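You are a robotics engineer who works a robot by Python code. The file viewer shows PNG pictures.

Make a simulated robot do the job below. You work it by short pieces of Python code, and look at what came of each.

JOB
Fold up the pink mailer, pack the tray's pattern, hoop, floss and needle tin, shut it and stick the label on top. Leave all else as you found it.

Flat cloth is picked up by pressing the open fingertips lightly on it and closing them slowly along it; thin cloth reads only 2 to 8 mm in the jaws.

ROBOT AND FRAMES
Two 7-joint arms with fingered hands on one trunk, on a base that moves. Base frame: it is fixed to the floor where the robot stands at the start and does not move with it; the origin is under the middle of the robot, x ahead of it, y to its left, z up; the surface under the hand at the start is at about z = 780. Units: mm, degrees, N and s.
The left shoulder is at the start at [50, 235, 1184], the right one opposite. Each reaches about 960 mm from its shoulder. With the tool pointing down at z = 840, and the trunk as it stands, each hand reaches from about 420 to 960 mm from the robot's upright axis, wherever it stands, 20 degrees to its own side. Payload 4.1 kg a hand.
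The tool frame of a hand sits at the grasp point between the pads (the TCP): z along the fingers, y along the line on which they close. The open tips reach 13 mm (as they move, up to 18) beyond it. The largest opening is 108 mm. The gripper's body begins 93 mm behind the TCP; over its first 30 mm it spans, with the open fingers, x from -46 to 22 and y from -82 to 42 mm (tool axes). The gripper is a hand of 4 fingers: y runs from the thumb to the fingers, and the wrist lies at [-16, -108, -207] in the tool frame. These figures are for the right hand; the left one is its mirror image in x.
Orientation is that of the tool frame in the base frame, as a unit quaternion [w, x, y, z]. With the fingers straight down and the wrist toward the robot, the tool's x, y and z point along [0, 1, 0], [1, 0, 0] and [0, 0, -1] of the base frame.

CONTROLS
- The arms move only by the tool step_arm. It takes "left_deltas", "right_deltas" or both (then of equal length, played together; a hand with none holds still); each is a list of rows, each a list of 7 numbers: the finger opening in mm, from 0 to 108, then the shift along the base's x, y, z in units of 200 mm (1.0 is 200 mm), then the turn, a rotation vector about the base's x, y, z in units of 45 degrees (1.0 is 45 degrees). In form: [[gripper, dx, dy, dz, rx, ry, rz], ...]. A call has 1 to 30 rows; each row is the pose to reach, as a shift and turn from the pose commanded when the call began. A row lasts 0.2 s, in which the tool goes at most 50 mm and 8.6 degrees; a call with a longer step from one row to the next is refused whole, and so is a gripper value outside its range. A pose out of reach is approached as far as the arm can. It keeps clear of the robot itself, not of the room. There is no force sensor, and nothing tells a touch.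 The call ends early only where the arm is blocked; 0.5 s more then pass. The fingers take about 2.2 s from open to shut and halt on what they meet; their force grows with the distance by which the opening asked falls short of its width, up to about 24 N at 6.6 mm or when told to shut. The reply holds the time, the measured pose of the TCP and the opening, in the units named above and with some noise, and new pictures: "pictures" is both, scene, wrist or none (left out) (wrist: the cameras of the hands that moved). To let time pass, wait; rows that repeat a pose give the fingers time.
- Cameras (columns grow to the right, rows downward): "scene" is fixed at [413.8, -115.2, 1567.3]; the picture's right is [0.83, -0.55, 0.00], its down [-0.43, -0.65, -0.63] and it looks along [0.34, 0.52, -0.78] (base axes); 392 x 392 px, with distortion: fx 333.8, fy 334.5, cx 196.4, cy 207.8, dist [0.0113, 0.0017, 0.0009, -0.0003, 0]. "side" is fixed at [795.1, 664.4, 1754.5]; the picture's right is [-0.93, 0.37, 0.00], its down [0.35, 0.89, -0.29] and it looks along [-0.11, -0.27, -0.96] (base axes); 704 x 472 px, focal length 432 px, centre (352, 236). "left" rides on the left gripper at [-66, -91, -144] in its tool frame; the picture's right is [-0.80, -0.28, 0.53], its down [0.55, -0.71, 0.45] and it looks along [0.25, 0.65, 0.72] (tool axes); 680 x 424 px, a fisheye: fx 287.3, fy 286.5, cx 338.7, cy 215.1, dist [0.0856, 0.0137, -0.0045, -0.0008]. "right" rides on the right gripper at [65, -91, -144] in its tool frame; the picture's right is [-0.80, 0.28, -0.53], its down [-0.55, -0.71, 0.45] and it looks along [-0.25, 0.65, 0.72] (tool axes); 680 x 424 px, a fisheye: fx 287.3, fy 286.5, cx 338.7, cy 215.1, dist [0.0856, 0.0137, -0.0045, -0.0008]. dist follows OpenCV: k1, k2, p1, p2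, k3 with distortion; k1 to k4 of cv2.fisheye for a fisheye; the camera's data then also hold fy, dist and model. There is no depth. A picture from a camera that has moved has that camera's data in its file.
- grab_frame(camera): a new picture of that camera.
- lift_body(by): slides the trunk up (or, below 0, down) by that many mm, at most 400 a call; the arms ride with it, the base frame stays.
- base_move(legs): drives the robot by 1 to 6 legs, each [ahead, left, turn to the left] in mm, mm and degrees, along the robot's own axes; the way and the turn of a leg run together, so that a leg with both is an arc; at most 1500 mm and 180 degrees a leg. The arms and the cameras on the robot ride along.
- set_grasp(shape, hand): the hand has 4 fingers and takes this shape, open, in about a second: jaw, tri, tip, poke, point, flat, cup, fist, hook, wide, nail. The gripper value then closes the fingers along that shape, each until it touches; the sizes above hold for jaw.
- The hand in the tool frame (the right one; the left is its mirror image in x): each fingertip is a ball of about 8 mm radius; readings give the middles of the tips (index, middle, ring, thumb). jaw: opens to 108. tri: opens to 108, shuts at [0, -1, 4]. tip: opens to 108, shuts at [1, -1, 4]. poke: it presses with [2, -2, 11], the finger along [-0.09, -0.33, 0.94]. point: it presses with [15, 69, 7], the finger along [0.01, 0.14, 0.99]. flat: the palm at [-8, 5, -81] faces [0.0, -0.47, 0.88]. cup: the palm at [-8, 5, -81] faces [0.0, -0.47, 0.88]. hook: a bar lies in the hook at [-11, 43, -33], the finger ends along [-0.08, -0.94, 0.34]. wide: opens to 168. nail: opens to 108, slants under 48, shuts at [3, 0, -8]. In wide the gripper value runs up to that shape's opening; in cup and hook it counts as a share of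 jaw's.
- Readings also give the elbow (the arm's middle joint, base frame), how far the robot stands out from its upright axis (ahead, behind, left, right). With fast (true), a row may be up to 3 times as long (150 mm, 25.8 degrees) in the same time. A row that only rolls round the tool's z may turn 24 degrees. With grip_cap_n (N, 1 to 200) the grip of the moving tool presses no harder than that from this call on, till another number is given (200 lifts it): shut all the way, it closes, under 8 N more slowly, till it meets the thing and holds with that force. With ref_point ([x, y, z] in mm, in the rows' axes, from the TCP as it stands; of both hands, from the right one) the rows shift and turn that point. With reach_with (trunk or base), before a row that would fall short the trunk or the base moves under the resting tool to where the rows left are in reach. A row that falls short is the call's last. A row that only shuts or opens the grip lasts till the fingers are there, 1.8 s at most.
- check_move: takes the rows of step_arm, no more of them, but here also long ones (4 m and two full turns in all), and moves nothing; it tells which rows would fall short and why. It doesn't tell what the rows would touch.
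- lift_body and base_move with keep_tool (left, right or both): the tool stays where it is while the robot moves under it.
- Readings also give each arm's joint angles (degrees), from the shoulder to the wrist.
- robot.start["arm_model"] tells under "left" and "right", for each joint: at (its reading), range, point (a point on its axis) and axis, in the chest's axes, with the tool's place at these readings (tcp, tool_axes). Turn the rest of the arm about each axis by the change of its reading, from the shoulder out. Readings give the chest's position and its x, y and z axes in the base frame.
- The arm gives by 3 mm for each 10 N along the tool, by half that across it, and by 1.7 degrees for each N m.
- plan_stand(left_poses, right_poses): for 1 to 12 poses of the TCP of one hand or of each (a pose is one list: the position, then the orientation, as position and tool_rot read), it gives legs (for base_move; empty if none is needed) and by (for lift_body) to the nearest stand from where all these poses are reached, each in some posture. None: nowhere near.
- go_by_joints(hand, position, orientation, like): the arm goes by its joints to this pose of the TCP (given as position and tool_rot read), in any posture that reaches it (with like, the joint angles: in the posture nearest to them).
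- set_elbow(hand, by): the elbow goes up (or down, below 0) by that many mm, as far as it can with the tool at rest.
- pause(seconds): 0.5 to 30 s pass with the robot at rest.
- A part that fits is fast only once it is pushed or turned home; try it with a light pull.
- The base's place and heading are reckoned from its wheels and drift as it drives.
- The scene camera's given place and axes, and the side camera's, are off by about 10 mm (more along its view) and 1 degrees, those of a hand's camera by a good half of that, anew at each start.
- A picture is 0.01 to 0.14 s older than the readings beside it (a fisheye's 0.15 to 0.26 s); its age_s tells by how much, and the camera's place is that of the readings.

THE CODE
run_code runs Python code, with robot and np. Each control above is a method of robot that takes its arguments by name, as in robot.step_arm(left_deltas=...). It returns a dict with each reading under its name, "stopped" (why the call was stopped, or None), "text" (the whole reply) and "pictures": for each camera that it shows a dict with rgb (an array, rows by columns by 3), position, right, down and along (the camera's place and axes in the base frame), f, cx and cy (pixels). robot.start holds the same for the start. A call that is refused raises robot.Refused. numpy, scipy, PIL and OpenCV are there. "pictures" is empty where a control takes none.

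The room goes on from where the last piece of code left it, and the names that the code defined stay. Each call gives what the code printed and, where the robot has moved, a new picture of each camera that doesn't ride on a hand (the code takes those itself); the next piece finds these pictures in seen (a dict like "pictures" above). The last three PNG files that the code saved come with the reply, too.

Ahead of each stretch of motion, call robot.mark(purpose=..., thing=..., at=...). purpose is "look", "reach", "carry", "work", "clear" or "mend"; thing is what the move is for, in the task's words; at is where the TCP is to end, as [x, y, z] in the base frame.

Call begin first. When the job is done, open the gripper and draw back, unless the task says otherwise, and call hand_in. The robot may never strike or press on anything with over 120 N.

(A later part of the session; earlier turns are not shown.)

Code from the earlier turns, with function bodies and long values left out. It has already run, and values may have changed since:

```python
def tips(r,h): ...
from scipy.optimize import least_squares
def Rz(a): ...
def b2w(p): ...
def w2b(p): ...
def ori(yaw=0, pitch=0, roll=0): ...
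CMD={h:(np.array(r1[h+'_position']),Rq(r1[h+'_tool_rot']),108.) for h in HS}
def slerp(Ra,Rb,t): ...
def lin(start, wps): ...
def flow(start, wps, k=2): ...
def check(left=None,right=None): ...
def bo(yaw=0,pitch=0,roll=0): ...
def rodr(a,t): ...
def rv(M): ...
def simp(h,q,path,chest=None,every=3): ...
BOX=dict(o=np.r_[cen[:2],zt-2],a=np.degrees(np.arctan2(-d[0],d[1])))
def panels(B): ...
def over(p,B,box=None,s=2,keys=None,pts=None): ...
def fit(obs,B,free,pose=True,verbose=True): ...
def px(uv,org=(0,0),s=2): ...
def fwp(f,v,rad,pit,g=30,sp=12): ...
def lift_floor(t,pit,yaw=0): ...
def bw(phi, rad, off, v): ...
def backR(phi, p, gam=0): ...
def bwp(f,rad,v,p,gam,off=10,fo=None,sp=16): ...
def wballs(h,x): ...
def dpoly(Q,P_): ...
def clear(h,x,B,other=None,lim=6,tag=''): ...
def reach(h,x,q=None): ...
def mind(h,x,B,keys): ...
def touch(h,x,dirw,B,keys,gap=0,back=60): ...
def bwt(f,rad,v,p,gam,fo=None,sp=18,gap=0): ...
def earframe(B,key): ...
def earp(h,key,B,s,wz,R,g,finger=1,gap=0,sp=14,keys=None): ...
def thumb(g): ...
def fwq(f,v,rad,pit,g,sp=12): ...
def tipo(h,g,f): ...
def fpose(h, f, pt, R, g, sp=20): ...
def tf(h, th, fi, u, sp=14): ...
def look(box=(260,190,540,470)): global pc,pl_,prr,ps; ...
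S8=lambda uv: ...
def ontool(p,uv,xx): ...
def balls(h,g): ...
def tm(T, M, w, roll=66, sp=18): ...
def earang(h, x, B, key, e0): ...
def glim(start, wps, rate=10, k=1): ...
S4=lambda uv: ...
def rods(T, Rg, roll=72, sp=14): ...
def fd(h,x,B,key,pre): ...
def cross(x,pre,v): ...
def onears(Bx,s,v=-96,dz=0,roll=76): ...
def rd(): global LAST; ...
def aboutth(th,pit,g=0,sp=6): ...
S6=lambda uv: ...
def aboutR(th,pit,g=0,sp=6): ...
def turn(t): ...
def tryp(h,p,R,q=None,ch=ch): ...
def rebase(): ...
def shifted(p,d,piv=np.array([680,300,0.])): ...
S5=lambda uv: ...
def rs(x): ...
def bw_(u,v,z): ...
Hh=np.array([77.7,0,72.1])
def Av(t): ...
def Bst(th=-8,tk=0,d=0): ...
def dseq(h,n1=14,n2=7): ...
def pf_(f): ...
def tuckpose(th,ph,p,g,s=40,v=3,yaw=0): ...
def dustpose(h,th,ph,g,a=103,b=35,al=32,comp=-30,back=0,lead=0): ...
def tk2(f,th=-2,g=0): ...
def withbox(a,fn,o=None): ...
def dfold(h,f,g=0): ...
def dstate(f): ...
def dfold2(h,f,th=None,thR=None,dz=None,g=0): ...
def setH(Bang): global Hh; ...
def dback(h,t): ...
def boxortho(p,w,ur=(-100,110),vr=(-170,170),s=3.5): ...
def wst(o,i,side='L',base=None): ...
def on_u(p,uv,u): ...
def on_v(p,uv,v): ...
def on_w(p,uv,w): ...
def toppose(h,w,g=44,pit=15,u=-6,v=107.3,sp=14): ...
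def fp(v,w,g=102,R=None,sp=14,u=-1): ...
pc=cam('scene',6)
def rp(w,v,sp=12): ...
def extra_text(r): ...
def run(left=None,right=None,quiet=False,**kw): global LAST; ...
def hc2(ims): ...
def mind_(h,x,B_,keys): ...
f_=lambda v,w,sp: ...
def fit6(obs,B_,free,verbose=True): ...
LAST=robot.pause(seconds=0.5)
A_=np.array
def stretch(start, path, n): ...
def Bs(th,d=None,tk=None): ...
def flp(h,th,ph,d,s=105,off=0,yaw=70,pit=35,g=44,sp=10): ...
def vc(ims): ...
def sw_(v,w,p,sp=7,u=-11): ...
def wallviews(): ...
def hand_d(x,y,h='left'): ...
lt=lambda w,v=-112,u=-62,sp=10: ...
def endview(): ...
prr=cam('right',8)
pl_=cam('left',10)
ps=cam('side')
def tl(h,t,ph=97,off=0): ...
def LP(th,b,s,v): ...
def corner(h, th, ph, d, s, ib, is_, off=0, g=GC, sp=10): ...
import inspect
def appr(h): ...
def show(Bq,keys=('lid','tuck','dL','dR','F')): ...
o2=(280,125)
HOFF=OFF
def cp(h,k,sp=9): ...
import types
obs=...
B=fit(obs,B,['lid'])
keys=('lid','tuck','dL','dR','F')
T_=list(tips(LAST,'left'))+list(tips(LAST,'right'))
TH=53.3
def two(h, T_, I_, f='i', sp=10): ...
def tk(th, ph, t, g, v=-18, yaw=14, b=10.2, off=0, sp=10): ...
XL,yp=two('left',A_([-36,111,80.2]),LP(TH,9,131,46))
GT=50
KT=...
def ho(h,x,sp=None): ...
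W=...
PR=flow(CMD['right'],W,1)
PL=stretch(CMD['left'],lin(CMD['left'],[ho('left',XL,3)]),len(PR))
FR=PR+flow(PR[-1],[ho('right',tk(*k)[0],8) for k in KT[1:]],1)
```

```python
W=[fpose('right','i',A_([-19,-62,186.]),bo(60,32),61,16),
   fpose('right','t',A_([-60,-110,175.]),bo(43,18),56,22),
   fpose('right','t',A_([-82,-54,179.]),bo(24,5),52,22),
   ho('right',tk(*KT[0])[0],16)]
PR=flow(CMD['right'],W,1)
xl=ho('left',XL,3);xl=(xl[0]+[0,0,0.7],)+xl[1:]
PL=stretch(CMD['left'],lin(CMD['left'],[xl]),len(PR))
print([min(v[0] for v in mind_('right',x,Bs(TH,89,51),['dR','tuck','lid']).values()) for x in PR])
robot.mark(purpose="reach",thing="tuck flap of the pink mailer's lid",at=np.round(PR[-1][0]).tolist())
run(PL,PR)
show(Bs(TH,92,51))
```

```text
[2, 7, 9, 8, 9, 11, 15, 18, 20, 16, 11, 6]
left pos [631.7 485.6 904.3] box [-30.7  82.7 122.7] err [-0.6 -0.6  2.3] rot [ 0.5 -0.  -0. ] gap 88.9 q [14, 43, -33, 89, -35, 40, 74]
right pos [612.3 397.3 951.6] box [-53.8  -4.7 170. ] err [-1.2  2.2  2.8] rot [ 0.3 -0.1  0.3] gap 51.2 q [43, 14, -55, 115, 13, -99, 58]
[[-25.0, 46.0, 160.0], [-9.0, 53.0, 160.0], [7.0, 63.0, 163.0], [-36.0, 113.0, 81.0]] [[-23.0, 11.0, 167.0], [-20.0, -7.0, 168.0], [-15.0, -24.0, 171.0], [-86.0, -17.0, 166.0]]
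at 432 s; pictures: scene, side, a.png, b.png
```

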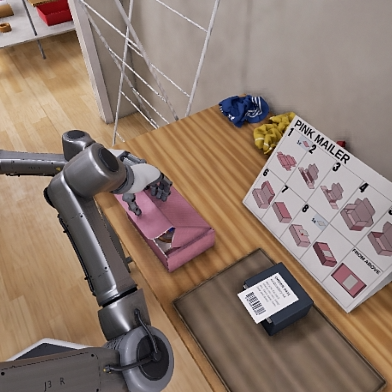

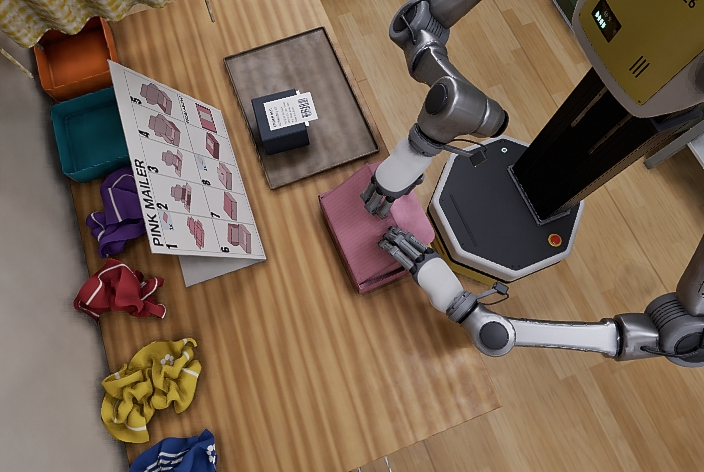

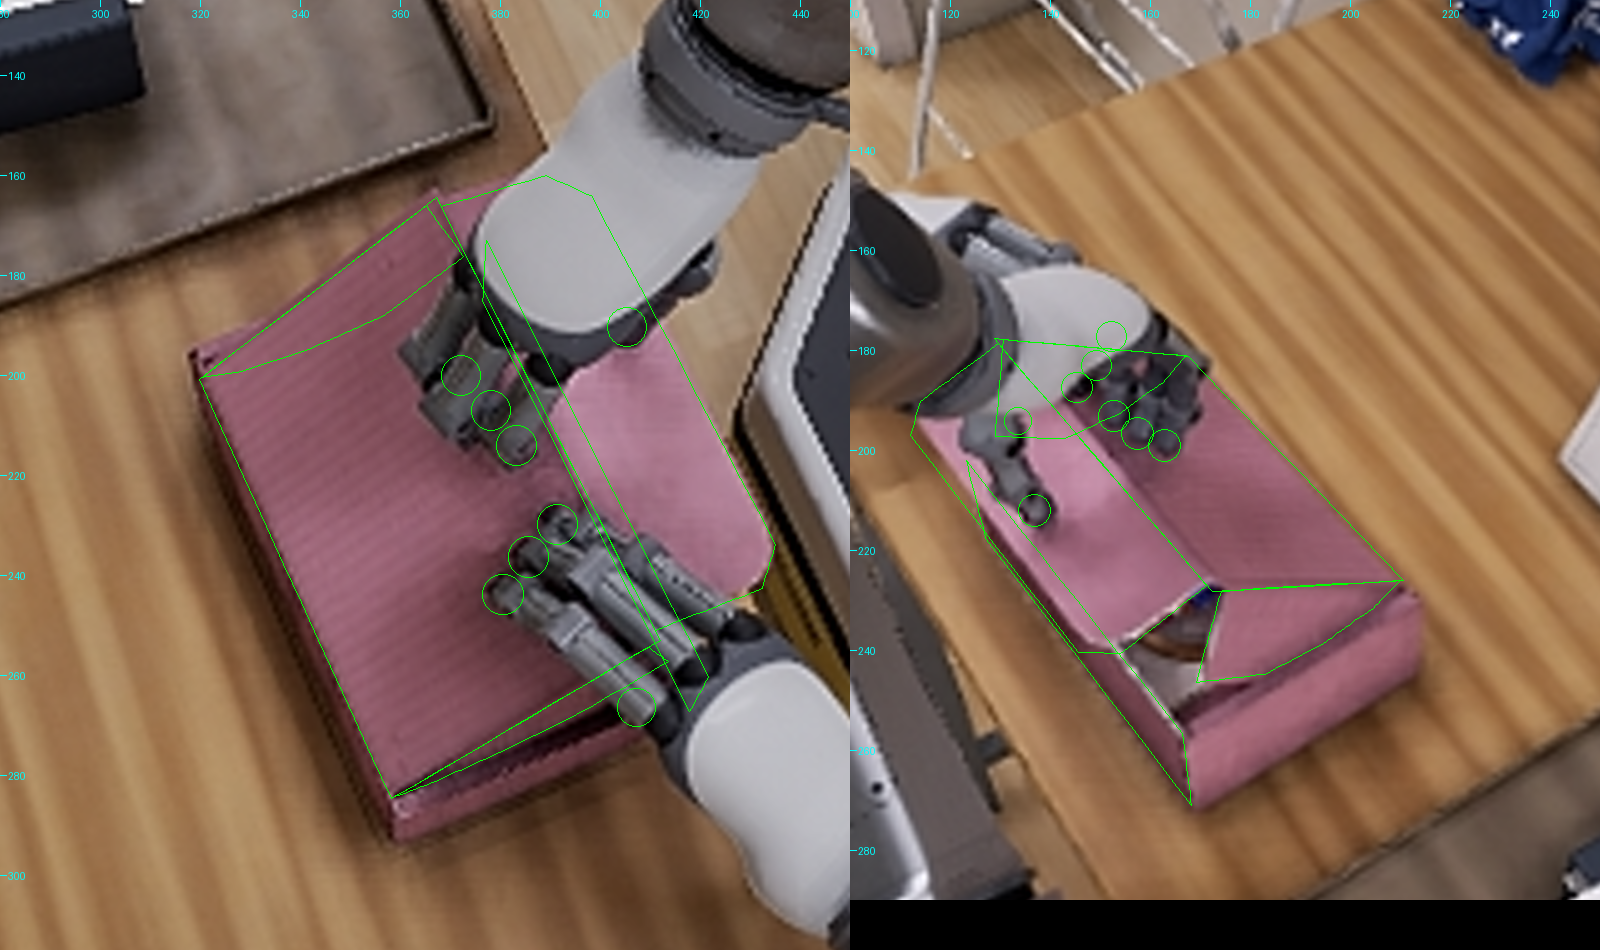

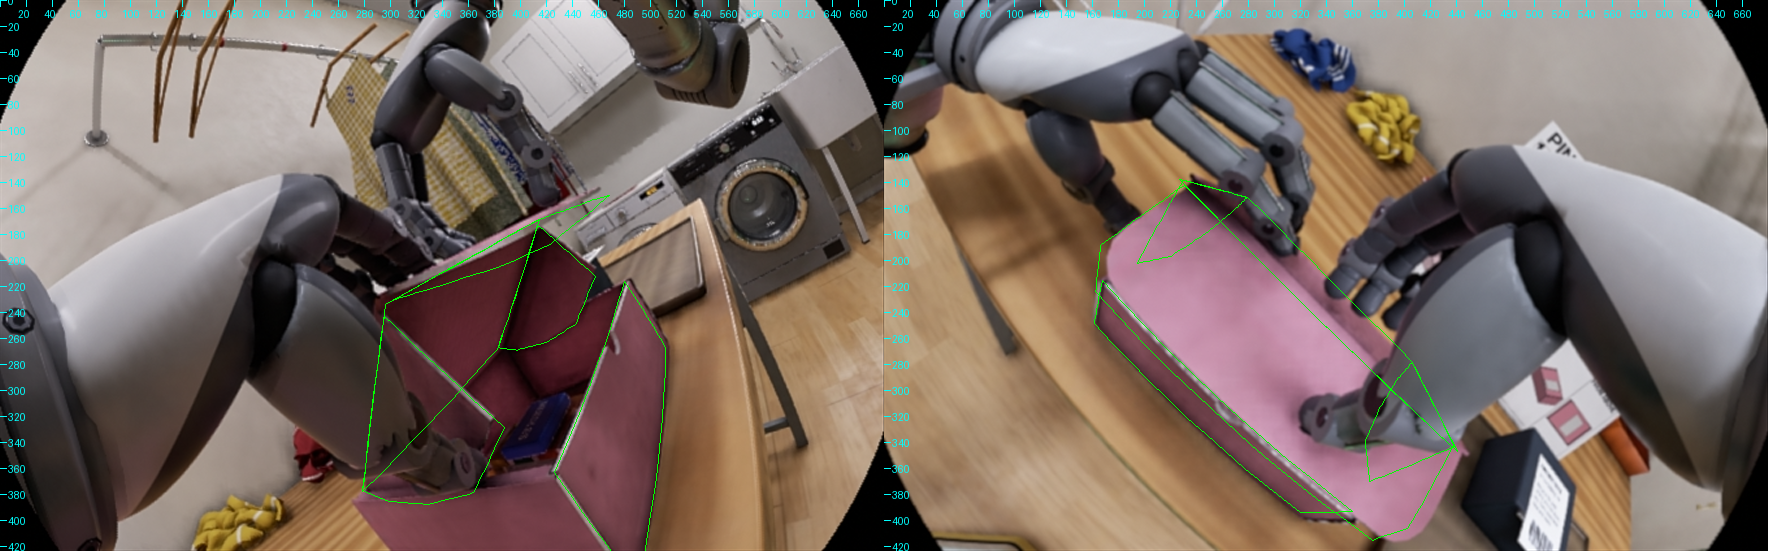

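```python
HOFF['right']=A_([1.2,-1,-2.2])
PR=flow(CMD['right'],[ho('right',tk(*k)[0],8) for k in KT[1:6]],1);print(len(PR))
robot.mark(purpose="work",thing="tuck flap of the pink mailer's lid",at=np.round(PR[-1][0]).tolist())
run(None,PR)
show(Bs(60,92,111))
```

```text
9
left pos [631.7 483.3 904.8] box [-30.8  80.4 123.2] err [-0.6 -2.9  2.8] rot [ 0.4 -0.3  0.1] gap 86.7 q [14, 43, -33, 88, -35, 40, 74]
right pos [627.5 393.6 906.2] box [-38.7  -9.1 124.6] err [-0.9 -0.1  3.7] rot [ 0.1 -0.   0.2] gap 50.2 q [33, 19, -66, 111, -19, -75, 67]
[[-25.0, 45.0, 159.0], [-8.0, 52.0, 160.0], [7.0, 61.0, 163.0], [-36.0, 109.0, 84.0]] [[-11.0, 7.0, 135.0], [-7.0, -12.0, 135.0], [-3.0, -29.0, 139.0], [-66.0, -19.0, 107.0]]
at 434 s; pictures: scene, side, a.png, b.png
```

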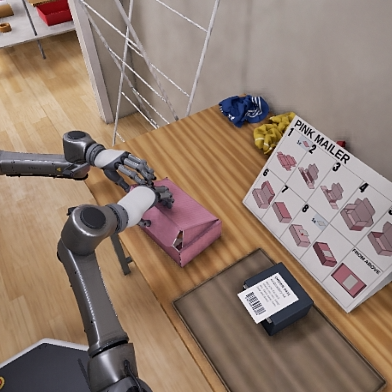

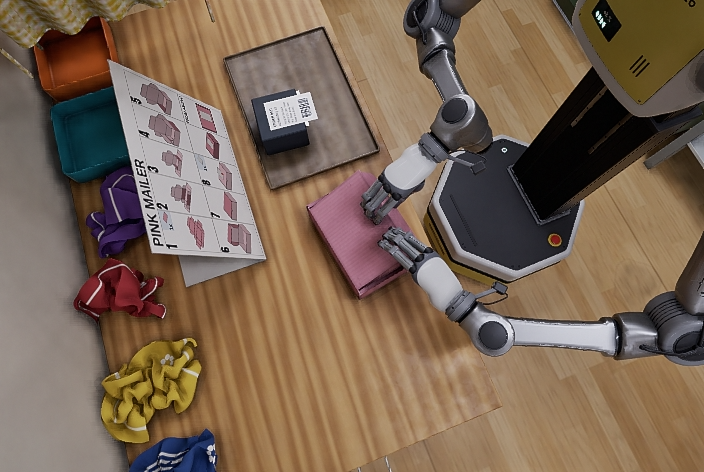

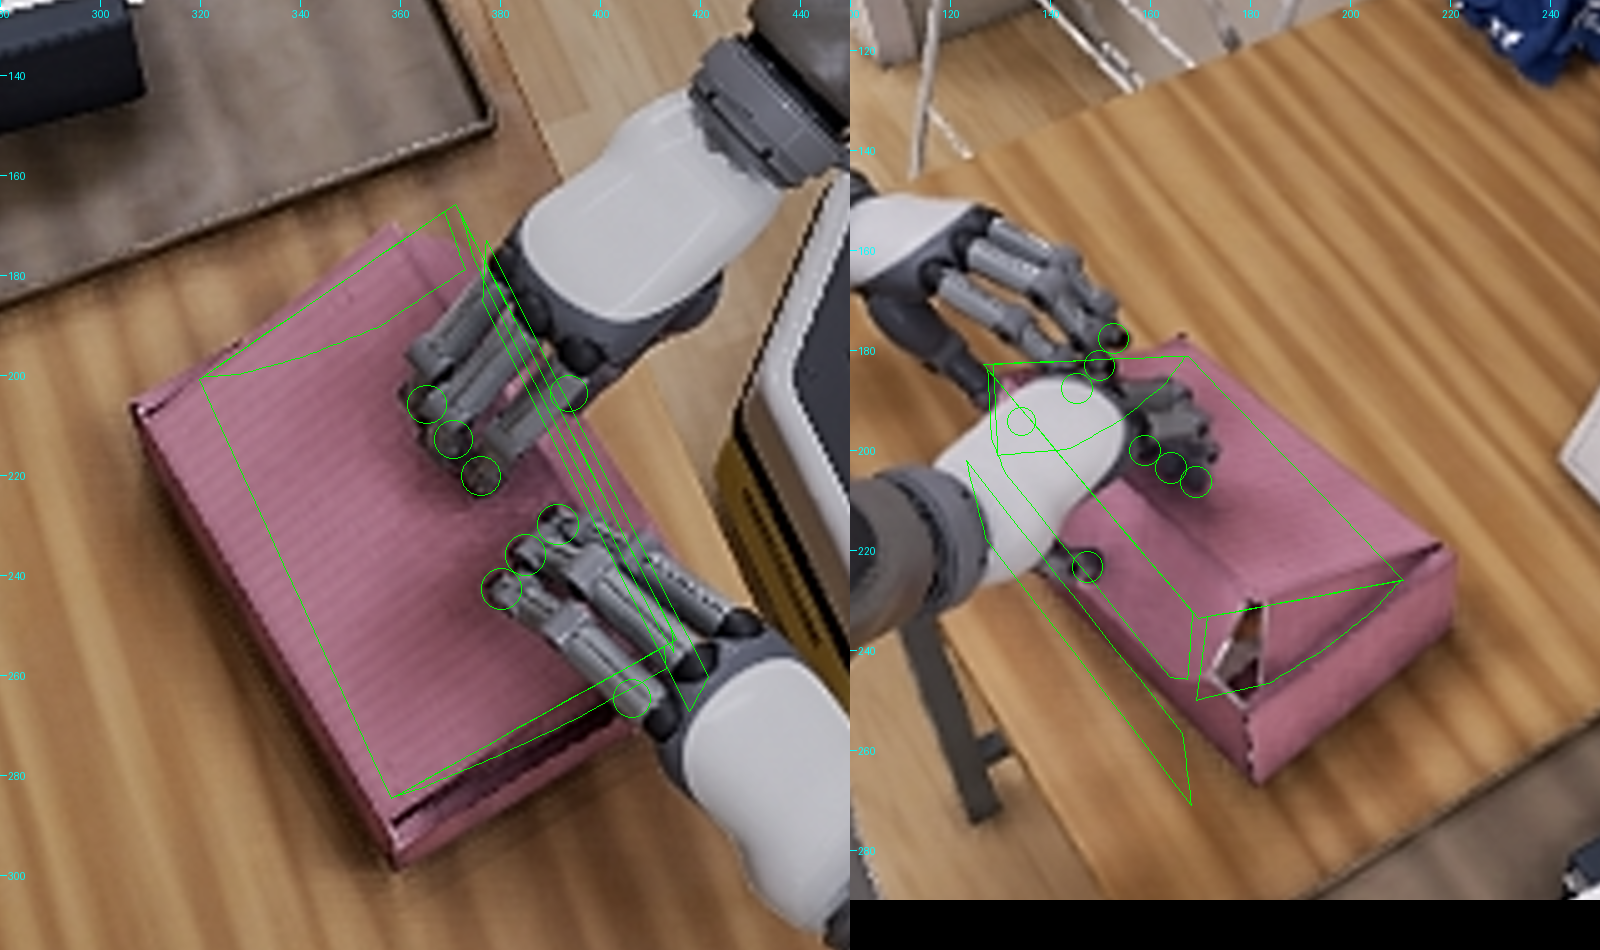

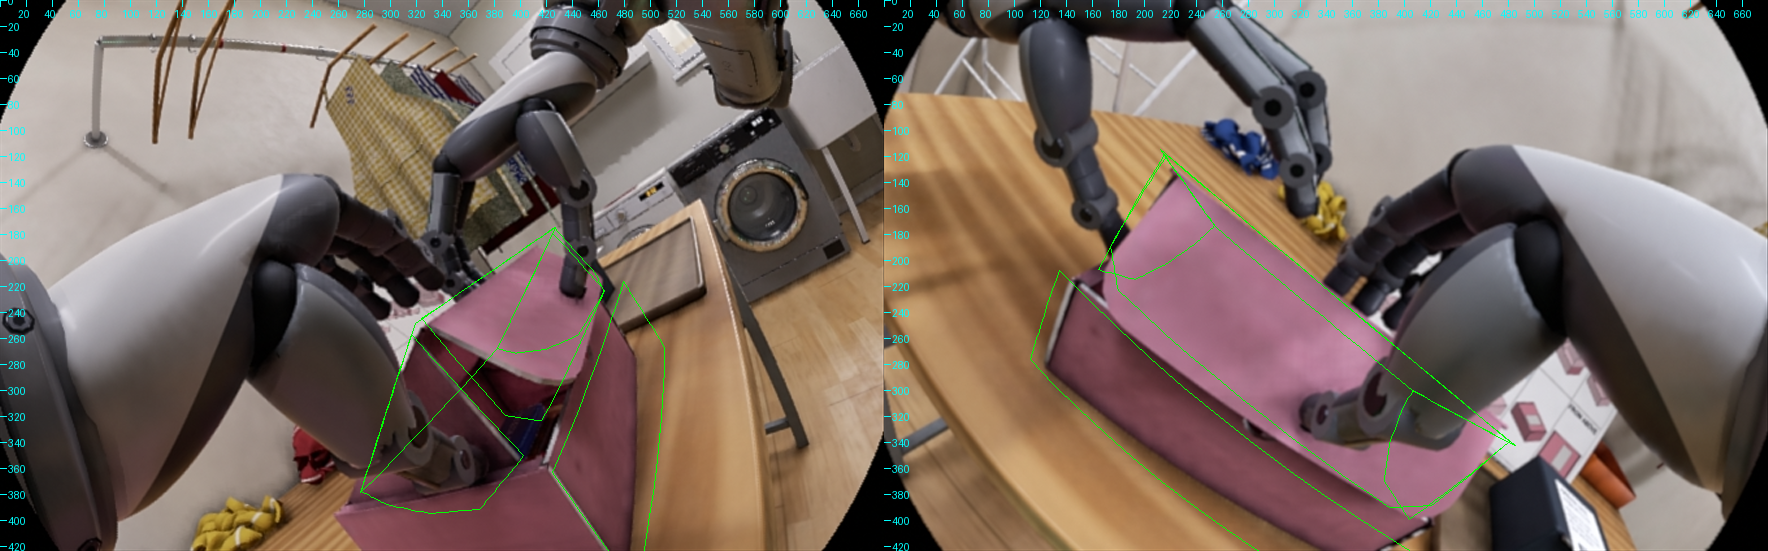

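```python
s2=(100,110)
obs=[(pc,('F',1),px((1247-850,710),s2,5)),(pc,('F',0),px((1257-850,785),s2,5)),(pl_,('F',2),A_([550,466])/1.3),(prr,('F',2),A_([1078-884,283])/1.3),(prr,('F',3),A_([1046-884,366])/1.3),
     (ps,('oL',3),px((398,868),o2,5)),(ps,('lid',1),px((394,224),o2,5)),(ps,('lid',0),px((148,418),o2,5)),(ps,('lid',3),px((395,820),o2,5)),(pc,('lid',1),px((1253-850,600),s2,5)),(pl_,('lid',2),A_([418,330])/1.3),
     (pc,('tuck',1),px((1210-850,676),s2,5)),(prr,('tuck',5),A_([1176-884,176])/1.3),(pl_,('tuck',3),A_([575,382])/1.3)]
B['lid']=60;B['tuck']=88;B=fit(obs,B,['lid','tuck'])
def redraw(Bq,keys=('lid','tuck','dL','dR','F')):
    T_=list(tips(LAST,'left'))+list(tips(LAST,'right'))
    hc2([over(ps,Bq,(280,125,450,315),5,keys,pts=T_),over(pc,Bq,(100,110,250,290),5,keys,pts=T_)]).save('a.png')
    hc2([over(pl_,Bq,None,1.3,keys),over(prr,Bq,None,1.3,keys)]).save('b.png')
    print(np.round(w2b(tips(LAST,'left'))).tolist(),np.round(w2b(tips(LAST,'right'))).tolist())
redraw(B)
```

```text
{'o': array([683.4, 405.5, 781.6]), 'a': np.float64(9.172331739472614)} {'F': 91.4, 'B': 90.0, 'eFL': 90.0, 'eFR': 85.8, 'eBL': 90.0, 'lid': 61.6, 'oL': 90.0, 'iL': 180.0, 'eBR': 84.2, 'oR': 90.0, 'iR': 180.0, 'tuck': 85.9, 'dL': 92.0, 'dR': 92.0} 
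res [-2.2  0.6 -4.9 -0.7 -0.6 -2.7  0.4 -2.1  0.7  0.3  1.3 -0.3 -1.6 -0.3 -0.3  2.6 -2.5  0.7  0.2  0.2  2.2 -0.8  0.4  0.7  1.4 -2.7  1.4  0.6]
[[-37.0, 50.0, 159.0], [-19.0, 54.0, 160.0], [-3.0, 62.0, 163.0], [-40.0, 114.0, 84.0]] [[-27.0, 10.0, 135.0], [-26.0, -9.0, 135.0], [-24.0, -27.0, 139.0], [-85.0, -10.0, 107.0]]
at 434 s; pictures: a.png, b.png
```

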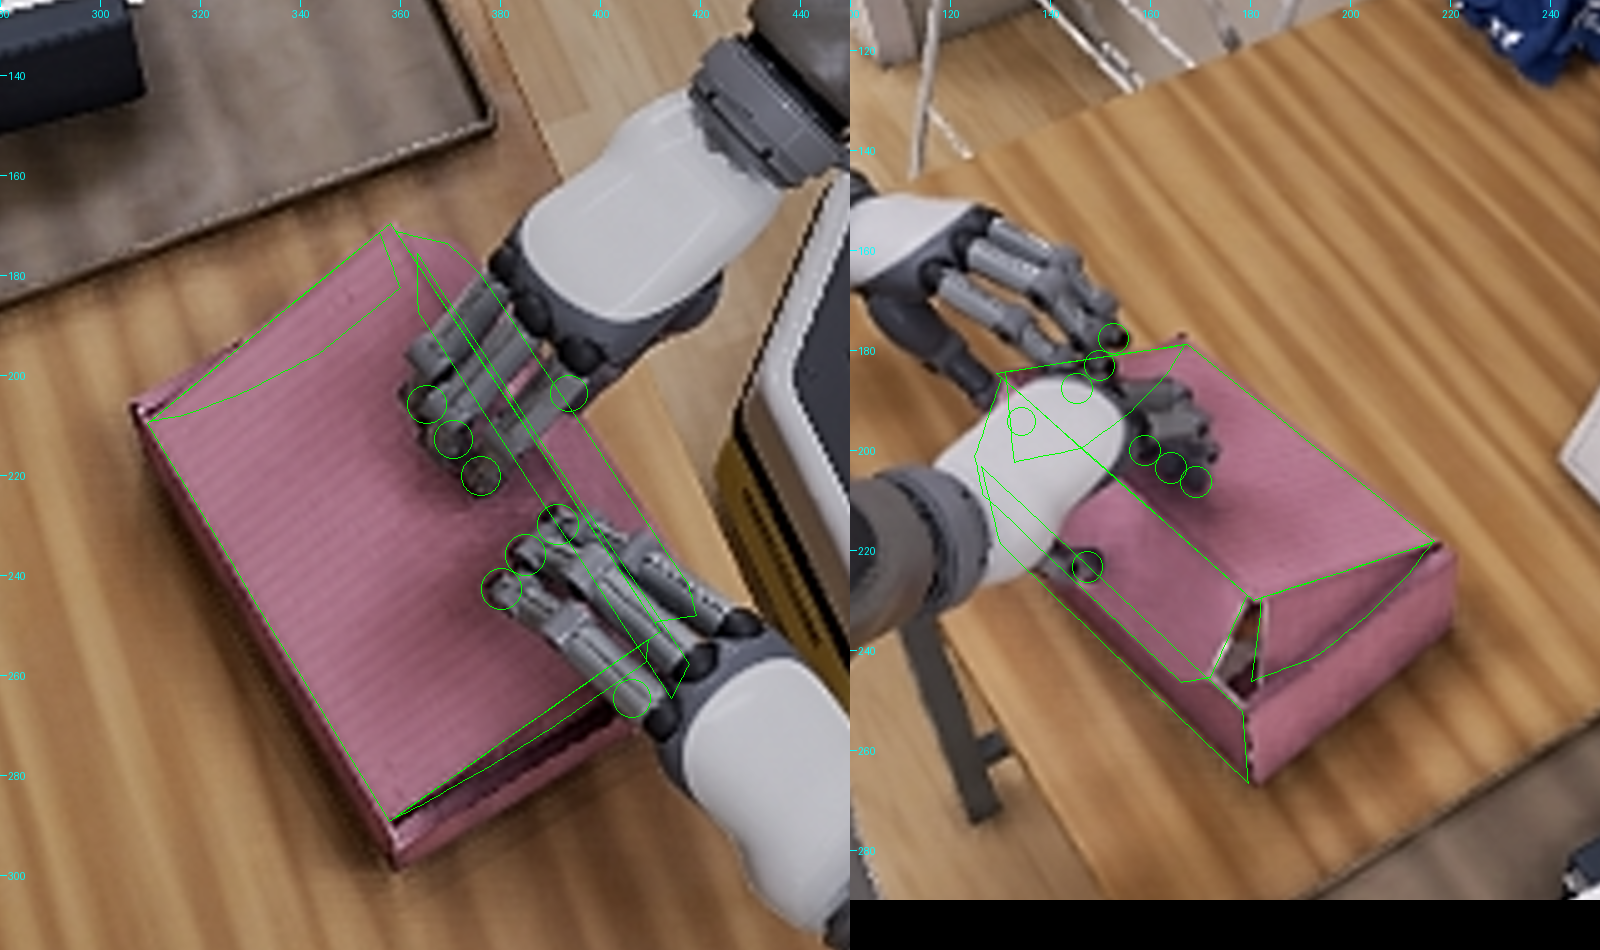

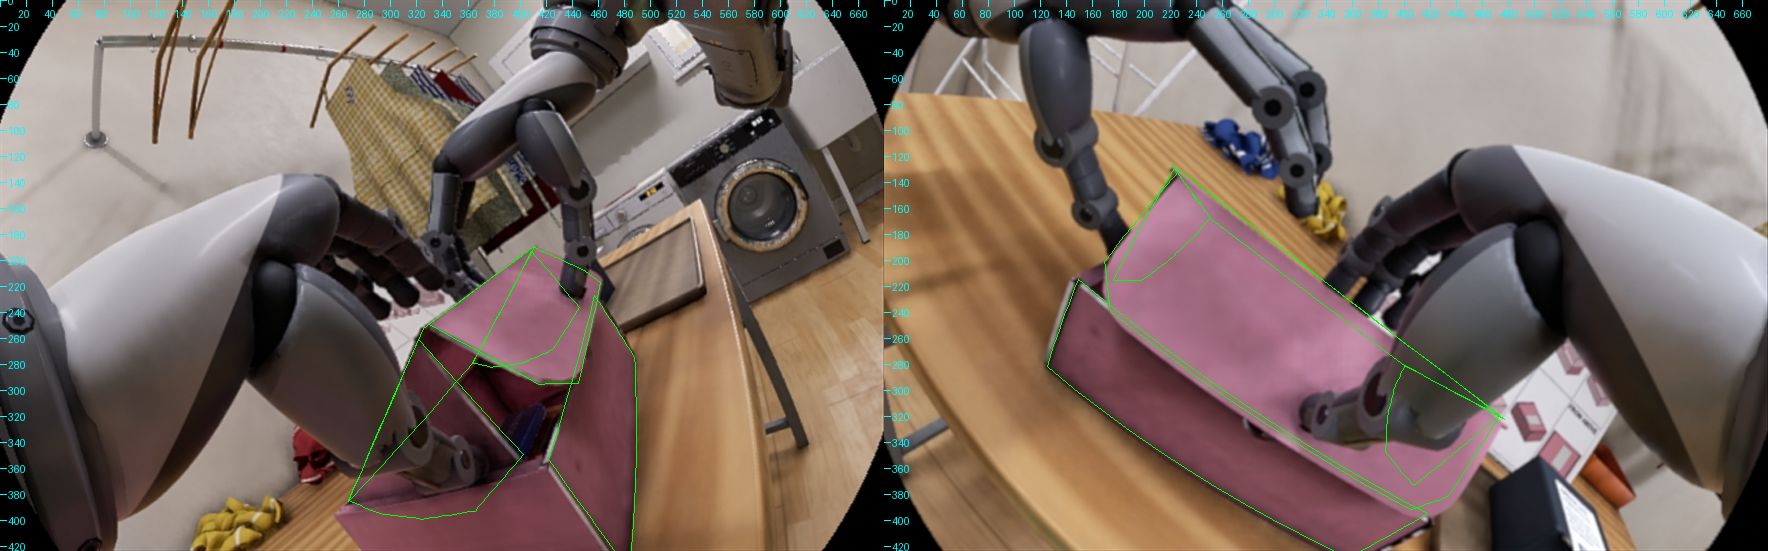

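```python
Bq=dict(B)
XB,yp=two('left',A_([84.2,42,33.]),A_([84.2,-30,63.]));print(yp,'wrist',w2b(XB[0]+XB[1]@A_([16,-108,-207])))
clear('left',XB,Bq,CMD['right'],lim=8)
yb,pb,gb=yp
W=[fpose('left','t',A_([-34,123,96.]),bo(-75,48),84,12),
   fpose('left','t',A_([40,128,100.]),bo(-84,40),76,28),
   fpose('left','t',A_([98,108,88.]),bo(-92,32),68,28),
   fpose('left','t',A_([102,56,48.]),bo(yb,pb),gb,24),
   fpose('left','t',A_([96,43,34.]),bo(yb,pb),gb,10),
   ho('left',XB,5)]
PL=flow(CMD['left'],W,1)
for i,x in enumerate(PL):
    clear('left',x,Bq,CMD['right'],lim=10,tag=str(i)+str(np.round(w2b(x[0]+x[1]@tipo('left',x[2],'t')))))
check(PL,None)
q=simp('left',np.array(LAST['left_joint angles']),PL)
```

```text
[-79.5  23.7  61.9] wrist [ 69.  189.5 197.4]
 B:t1 -11; lid:t1 -10
0[-37. 120.  88.] dL:ttip 8; oL:ttip 6; iL:ttip 10
1[-29. 123.  94.] 
2[ -9. 125.  97.] 
3[ 15. 127.  99.] 
4[ 39. 126.  99.] 
5[ 59. 122.  96.] 
6[ 79. 115.  92.] 
7[ 95. 105.  86.] 
8[99. 91. 75.] 
9[101.  74.  61.] 
10[101.  59.  51.] B:t1 9; lid:t1 9
11[100.  52.  43.] B:t1 7; lid:t1 7
12[98. 47. 39.] B:t1 4; lid:t1 4
13[96. 44. 35.] B:t1 1; lid:t1 1
14[92. 43. 33.] B:t1 -3; lid:t1 -3
15[88. 44. 32.] B:t1 -7; lid:t1 -6
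16[85. 44. 32.] B:t1 -11; lid:t1 -9
17 rows: every row is in reach
left fingertips at the last pose, as now bent (base frame): [[776.0, 379.0, 850.0], [793.0, 385.0, 851.0], [809.0, 392.0, 854.0], [758.0, 470.0, 811.0]]
0 [15, 44, -34, 87, -34, 40, 75] e0.000 mg 57 elbow [244.5 821.2 986.8]
3 [28, 47, -42, 76, -34, 47, 79] e0.000 mg 68 elbow [ 315.5  822.2 1030.8]
6 [44, 42, -53, 53, -34, 61, 78] e0.000 mg 51 elbow [ 402.1  772.2 1069.1]
9 [49, 37, -59, 48, -38, 52, 83] e0.000 mg 46 elbow [ 428.   736.9 1072.6]
12 [49, 35, -62, 49, -40, 44, 87] e0.000 mg 47 elbow [ 430.2  724.  1065.1]
15 [48, 35, -62, 52, -41, 42, 87] e0.000 mg 50 elbow [ 425.4  727.7 1061.1]
16 [48, 36, -62, 53, -41, 42, 87] e0.000 mg 51 elbow [ 423.1  731.  1060.5]
at 434 s; pictures: scene, side
```

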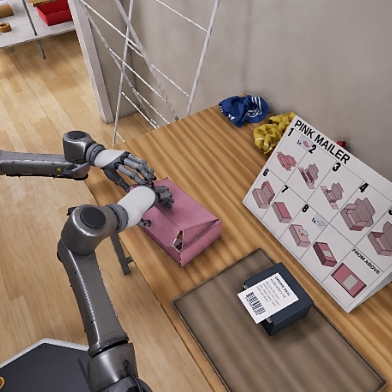

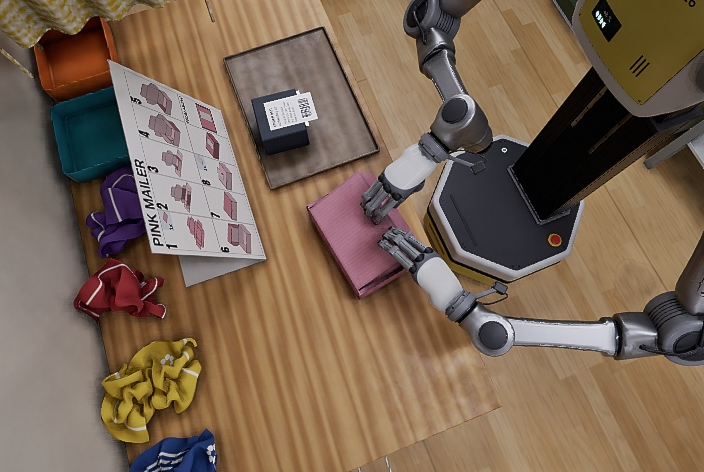

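```python
def lean(h,x,ang):
    T_=x[0]+x[1]@tipo(h,x[2],'t');I_=x[0]+x[1]@tipo(h,x[2],'i');a=(I_-T_)/np.linalg.norm(I_-T_)
    M=rodr(a,np.radians(ang));return (T_+M@(x[0]-T_),M@x[1])+tuple(x[2:])
XB0,yp=two('left',A_([84.2,44,44.]),A_([84.2,-30,64.]))
for ang in(-20,-15,-10,10,15,20):
    x=lean('left',XB0,ang);print(ang,'wrist',np.round(w2b(x[0]+x[1]@A_([16,-108,-207]))),end=' ');clear('left',x,Bq,CMD['right'],lim=8)
    Q,r,nm=wballs('left',x);Qb=w2b(Q);d=dpoly(Qb,panels(Bq)['B'])-r-1.2;print({n:round(v) for n,v in zip(nm,d) if v<8})
```

```text
-20 wrist [146. 167. 218.]  B:ttip 1; lid:i2 3
{'i2': 3, 'itip': 1, 't1': 5, 't2': 2, 'ttip': 1}
-15 wrist [128. 168. 222.]  B:t2 1; lid:t1 2
{'i2': 2, 'itip': 1, 't1': 2, 't2': 1, 'ttip': 1}
-10 wrist [110. 169. 225.]  B:t2 -1; lid:t1 -1
{'i2': 2, 'itip': 1, 't1': -1, 't2': 0, 'ttip': 1}
10 wrist [ 38. 168. 222.]  B:t2 -9; lid:t1 -10
{'i2': 0, 'itip': 1, 't1': -9, 't2': -2, 'ttip': 1}
15 wrist [ 20. 167. 217.]  B:t2 -10; lid:t1 -8; tuck:camera 4; dL:camera -1
{'i2': -1, 'itip': 1, 't1': -6, 't2': -3, 'ttip': 1}
20 wrist [  3. 165. 211.]  B:t2 -9; lid:t1 -11; tuck:camera -4; dL:camera -8
{'i2': -1, 'itip': 1, 't1': -4, 't2': -4, 'ttip': 1}
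at 434 s; pictures: none, as the robot has not moved
```

```python
XB=lean('left',XB0,-20);ub=Rz(BOX['a'])@A_([1,0,0.]);vb=Rz(BOX['a'])@A_([0,1,0.])
def sh(x,du=0,dv=0,dw=0,sp=None,g=None): 
    R=Rz(BOX['a']);return (x[0]+R@A_([du,dv,dw],float),x[1],x[2] if g is None else g,sp or x[3])
W=[fpose('left','t',A_([-34,123,96.]),bo(-75,48),84,12),
   fpose('left','t',A_([40,127,100.]),slerp(bo(-75,48),XB[1],0.4),76,30),
   fpose('left','t',A_([98,100,90.]),slerp(bo(-75,48),XB[1],0.8),66,30),
   sh(XB,17,8,10,24),sh(XB,11,0,1,10),ho('left',sh(XB,-0.5),5)]
PL=flow(CMD['left'],W,1)
for i,x in enumerate(PL):
    clear('left',x,Bq,CMD['right'],lim=10,tag=str(i)+str(np.round(w2b(x[0]+x[1]@tipo('left',x[2],'t')))))
check(PL,None)
q=simp('left',np.array(LAST['left_joint angles']),PL)
```

```text
Traceback (most recent call last):
  File "code283", line 9, in <module>
    PL=flow(CMD['left'],W,1)
  File "code14", line 20, in flow
    o=lin(start,wps);P_=np.array([start[0]]+[x[0] for x in o])
  File "code14", line 14, in lin
    n=max(1,int(np.ceil(max(np.linalg.norm(p-p0)/v,ang(Ra,R)/8.0)-1e-6)))
                                                   ~~~^^^^^^
TypeError: 'int' object is not callable
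at 434 s; pictures: none, as the robot has not moved
```

```python
def ang(Ra,Rb): return float(np.degrees(np.arccos(np.clip((np.trace(Ra.T@Rb)-1)/2,-1,1))))
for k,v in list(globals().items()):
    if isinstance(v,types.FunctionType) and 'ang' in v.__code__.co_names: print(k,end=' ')
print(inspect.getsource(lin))
PL=flow(CMD['left'],W,1)
for i,x in enumerate(PL):
    clear('left',x,Bq,CMD['right'],lim=10,tag=str(i)+str(np.round(w2b(x[0]+x[1]@tipo('left',x[2],'t')))))
check(PL,None)
q=simp('left',np.array(LAST['left_joint angles']),PL)
```

```text
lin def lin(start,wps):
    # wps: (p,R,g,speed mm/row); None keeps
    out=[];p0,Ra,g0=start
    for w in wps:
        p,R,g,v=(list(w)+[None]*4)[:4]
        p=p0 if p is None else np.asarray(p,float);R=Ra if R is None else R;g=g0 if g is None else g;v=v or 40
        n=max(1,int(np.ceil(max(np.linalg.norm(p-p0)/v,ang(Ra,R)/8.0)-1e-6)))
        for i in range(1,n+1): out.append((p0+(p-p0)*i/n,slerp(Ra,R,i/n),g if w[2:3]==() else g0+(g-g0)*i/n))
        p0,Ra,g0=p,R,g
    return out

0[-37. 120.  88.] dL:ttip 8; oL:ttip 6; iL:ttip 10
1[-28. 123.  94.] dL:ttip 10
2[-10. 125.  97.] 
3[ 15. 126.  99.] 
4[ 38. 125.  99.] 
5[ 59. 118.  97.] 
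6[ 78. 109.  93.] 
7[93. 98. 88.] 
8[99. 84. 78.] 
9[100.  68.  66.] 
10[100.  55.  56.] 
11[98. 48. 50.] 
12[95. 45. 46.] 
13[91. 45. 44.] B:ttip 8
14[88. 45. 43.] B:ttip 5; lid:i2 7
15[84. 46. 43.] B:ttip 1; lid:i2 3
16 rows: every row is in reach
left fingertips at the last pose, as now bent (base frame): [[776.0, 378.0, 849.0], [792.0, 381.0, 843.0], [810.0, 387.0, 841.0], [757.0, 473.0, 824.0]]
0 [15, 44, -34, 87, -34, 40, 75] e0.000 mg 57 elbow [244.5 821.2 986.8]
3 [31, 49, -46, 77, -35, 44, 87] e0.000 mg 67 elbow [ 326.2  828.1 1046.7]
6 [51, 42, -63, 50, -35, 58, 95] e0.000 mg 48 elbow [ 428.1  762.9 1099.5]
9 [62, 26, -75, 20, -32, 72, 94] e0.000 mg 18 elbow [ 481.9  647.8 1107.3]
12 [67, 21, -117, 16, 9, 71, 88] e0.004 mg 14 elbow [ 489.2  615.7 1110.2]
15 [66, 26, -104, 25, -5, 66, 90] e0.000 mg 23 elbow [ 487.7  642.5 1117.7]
at 434 s; pictures: scene, side
```

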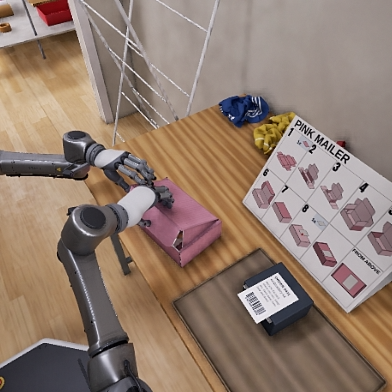

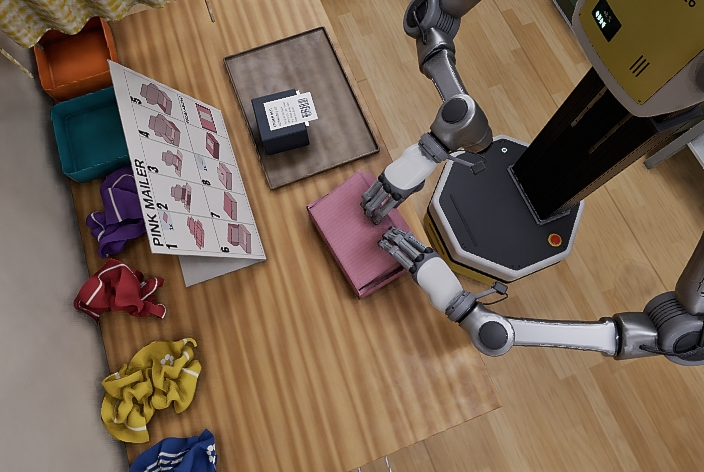

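```python
XB0,yp=two('left',A_([85.2,49,45.]),A_([84.2,-25,65.]));XB=lean('left',XB0,-13)
W=[fpose('left','t',A_([-34,123,96.]),bo(-75,48),84,12),
   fpose('left','t',A_([40,127,100.]),slerp(bo(-75,48),XB[1],0.4),76,30),
   fpose('left','t',A_([97,102,90.]),slerp(bo(-75,48),XB[1],0.8),66,30),
   sh(XB,15,8,10,24),sh(XB,10,0,1,10),ho('left',sh(XB,-0.5),5)]
PL=flow(CMD['left'],W,1)
for i,x in enumerate(PL[6:]):
    clear('left',x,Bq,CMD['right'],lim=10,tag=str(i)+str(np.round(w2b(x[0]+x[1]@tipo('left',x[2],'t')))))
q=simp('left',np.array(LAST['left_joint angles']),PL)
robot.mark(purpose="mend",thing="back wall of the pink mailer",at=np.round(PL[-1][0]).tolist())
run(PL,None)
show(B)
```

```text
0[ 78. 111.  93.] 
1[ 93. 100.  88.] 
2[98. 87. 78.] 
3[99. 72. 67.] 
4[99. 60. 57.] 
5[98. 53. 51.] 
6[95. 50. 47.] 
7[92. 50. 45.] B:itip 8; lid:t1 8
8[88. 50. 44.] B:itip 4; lid:t1 5
9[85. 51. 44.] B:itip 1; lid:t1 1
0 [15, 44, -34, 87, -34, 40, 75] e0.000 mg 57 elbow [244.5 821.2 986.8]
3 [30, 49, -45, 78, -36, 42, 86] e0.000 mg 66 elbow [ 321.3  829.4 1043.9]
6 [49, 44, -61, 56, -37, 53, 94] e0.000 mg 54 elbow [ 415.9  777.4 1096.1]
9 [58, 33, -70, 36, -38, 61, 95] e0.000 mg 34 elbow [ 465.7  698.5 1106.6]
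12 [59, 29, -73, 31, -37, 61, 95] e0.000 mg 29 elbow [ 473.2  668.4 1100.5]
15 [58, 31, -73, 36, -38, 59, 96] e0.000 mg 34 elbow [ 467.6  682.9 1098.6]
left pos [768.  433.  841.1] box [87.9 13.6 59.5] err [ 0.4 -0.9  3. ] rot [ 0.1 -0.2 -0.2] gap 60.6 q [57, 32, -69, 38, -43, 59, 99]
right pos [627.1 394.4 905.5] box [-57.4  -2.  123.9] err [-1.3  0.7  3. ] rot [0. 0. 0.] gap 51.2 q [32, 19, -66, 112, -19, -75, 67]
[[85.0, -25.0, 66.0], [102.0, -23.0, 63.0], [120.0, -21.0, 63.0], [86.0, 49.0, 46.0]] [[-28.0, 11.0, 134.0], [-26.0, -8.0, 135.0], [-24.0, -26.0, 138.0], [-86.0, -8.0, 106.0]]
at 438 s; pictures: scene, side, a.png, b.png
```

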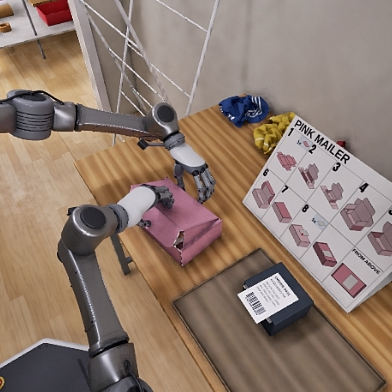

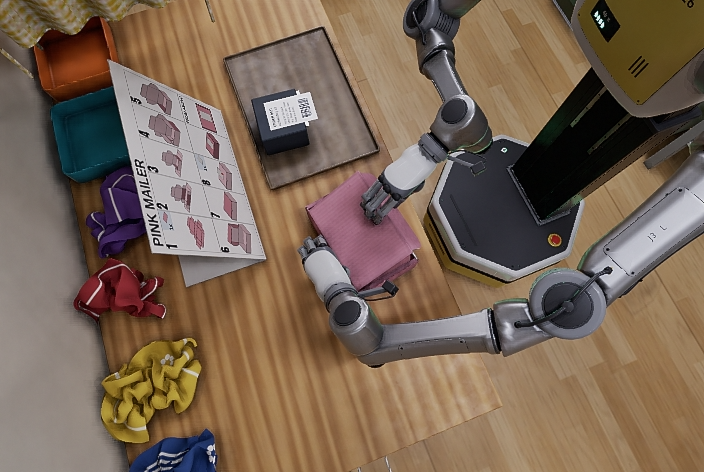

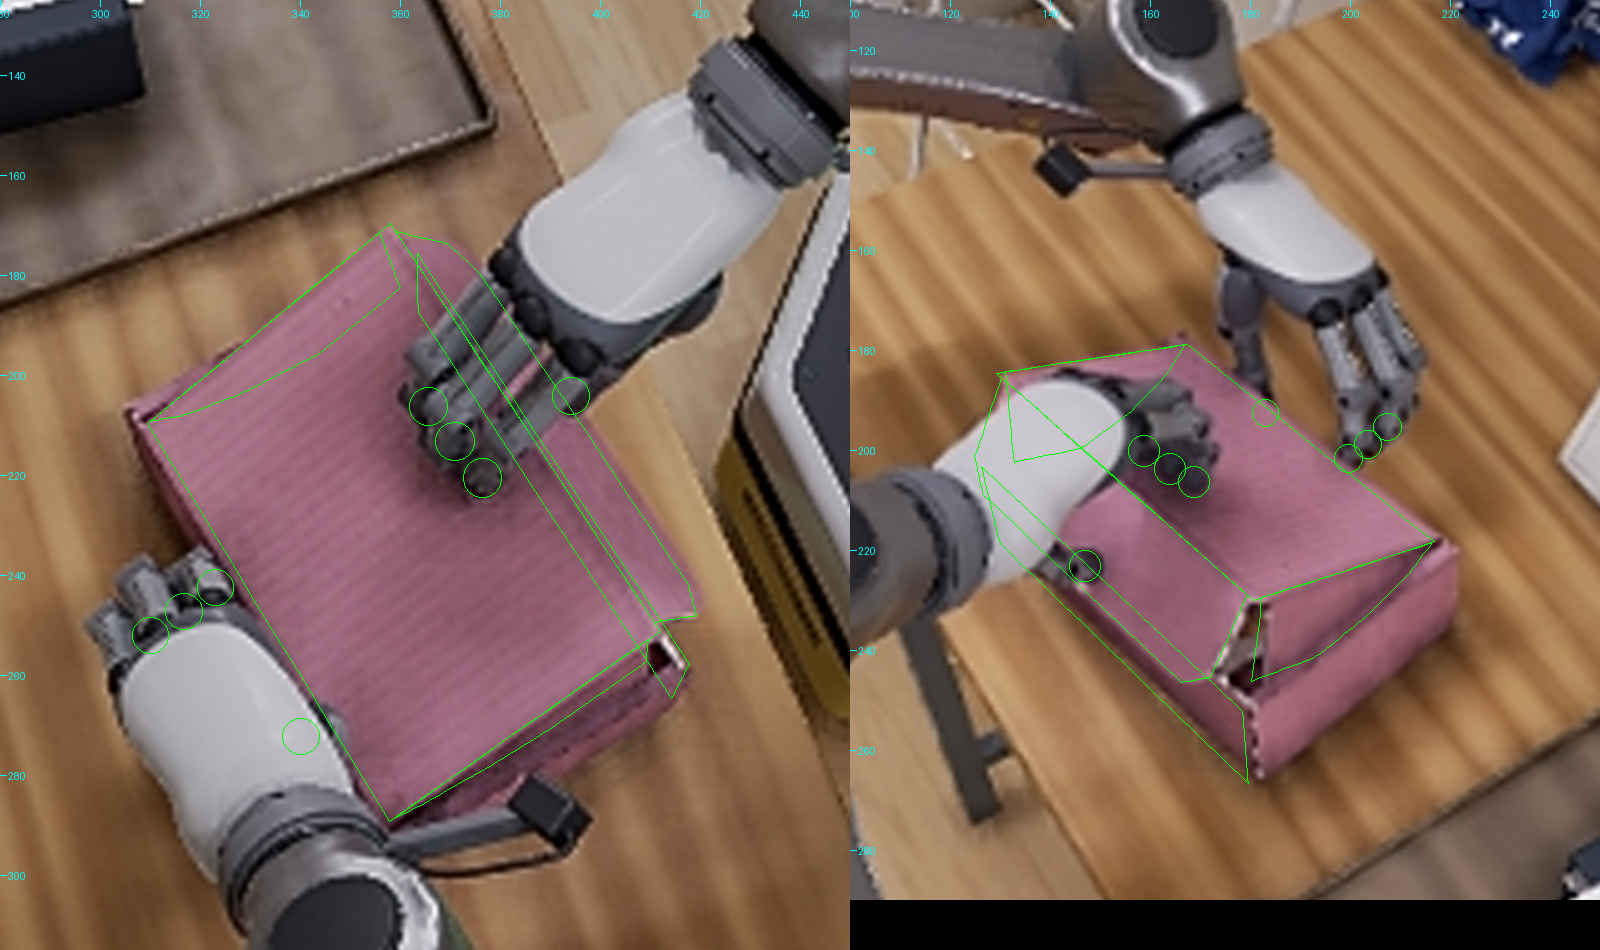

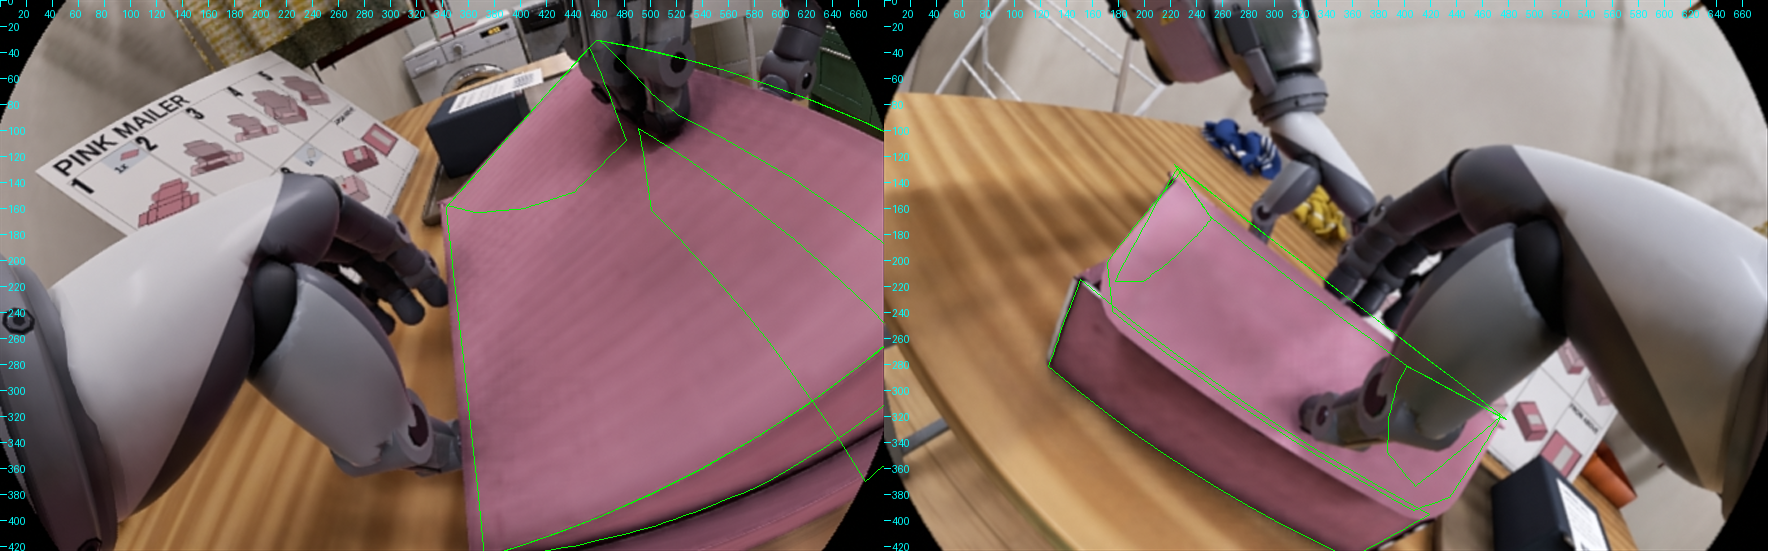

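```python
BOX['o']=BOX['o']+2*ub
HOFF['right']=A_([1.2,-0.5,-3])
PR=flow(CMD['right'],[ho('right',tk(th,ph,t,GT,-8,7,10.5)[0],5) for th,ph,t in[(60,97,45),(59.5,113,44)]],1);print(len(PR))
for x in PR: print(np.round(w2b(x[0]-HOFF['right']+x[1]@tipo('right',GT,'t'))),np.round(w2b(x[0]-HOFF['right']+x[1]@tipo('right',GT,'i'))),hand_d(CMD['left'],x))
robot.mark(purpose="work",thing="tuck flap of the pink mailer's lid",at=np.round(PR[-1][0]).tolist())
run(None,PR)
show(Bs(60,92,112))
```

```text
5
[-82.  -9. 107.] [-26.  11. 137.] ('palm', 'm2', 96)
[-77.  -8. 106.] [-23.  11. 139.] ('palm', 'm2', 94)
[-73.  -8. 105.] [-18.  11. 138.] ('palm', 'm2', 89)
[-69.  -8. 104.] [-14.  11. 136.] ('palm', 'm2', 84)
[-65.  -8. 103.] [ -9.  11. 133.] ('palm', 'm2', 79)
left pos [767.9 433.2 841. ] box [85.8 13.8 59.4] err [ 0.3 -0.7  2.9] rot [ 0.1 -0.2 -0.2] gap 54.5 q [57, 32, -69, 38, -43, 59, 99]
right pos [648.6 398.3 903.4] box [-37.5  -1.6 121.8] err [-0.9  0.4  3.4] rot [-0.  -0.1  0.1] gap 50.5 q [33, 18, -66, 107, -23, -70, 69]
[[82.0, -20.0, 65.0], [100.0, -21.0, 63.0], [118.0, -21.0, 63.0], [83.0, 47.0, 47.0]] [[-8.0, 12.0, 133.0], [-7.0, -8.0, 134.0], [-5.0, -26.0, 138.0], [-65.0, -8.0, 103.0]]
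at 440 s; pictures: scene, side, a.png, b.png
```

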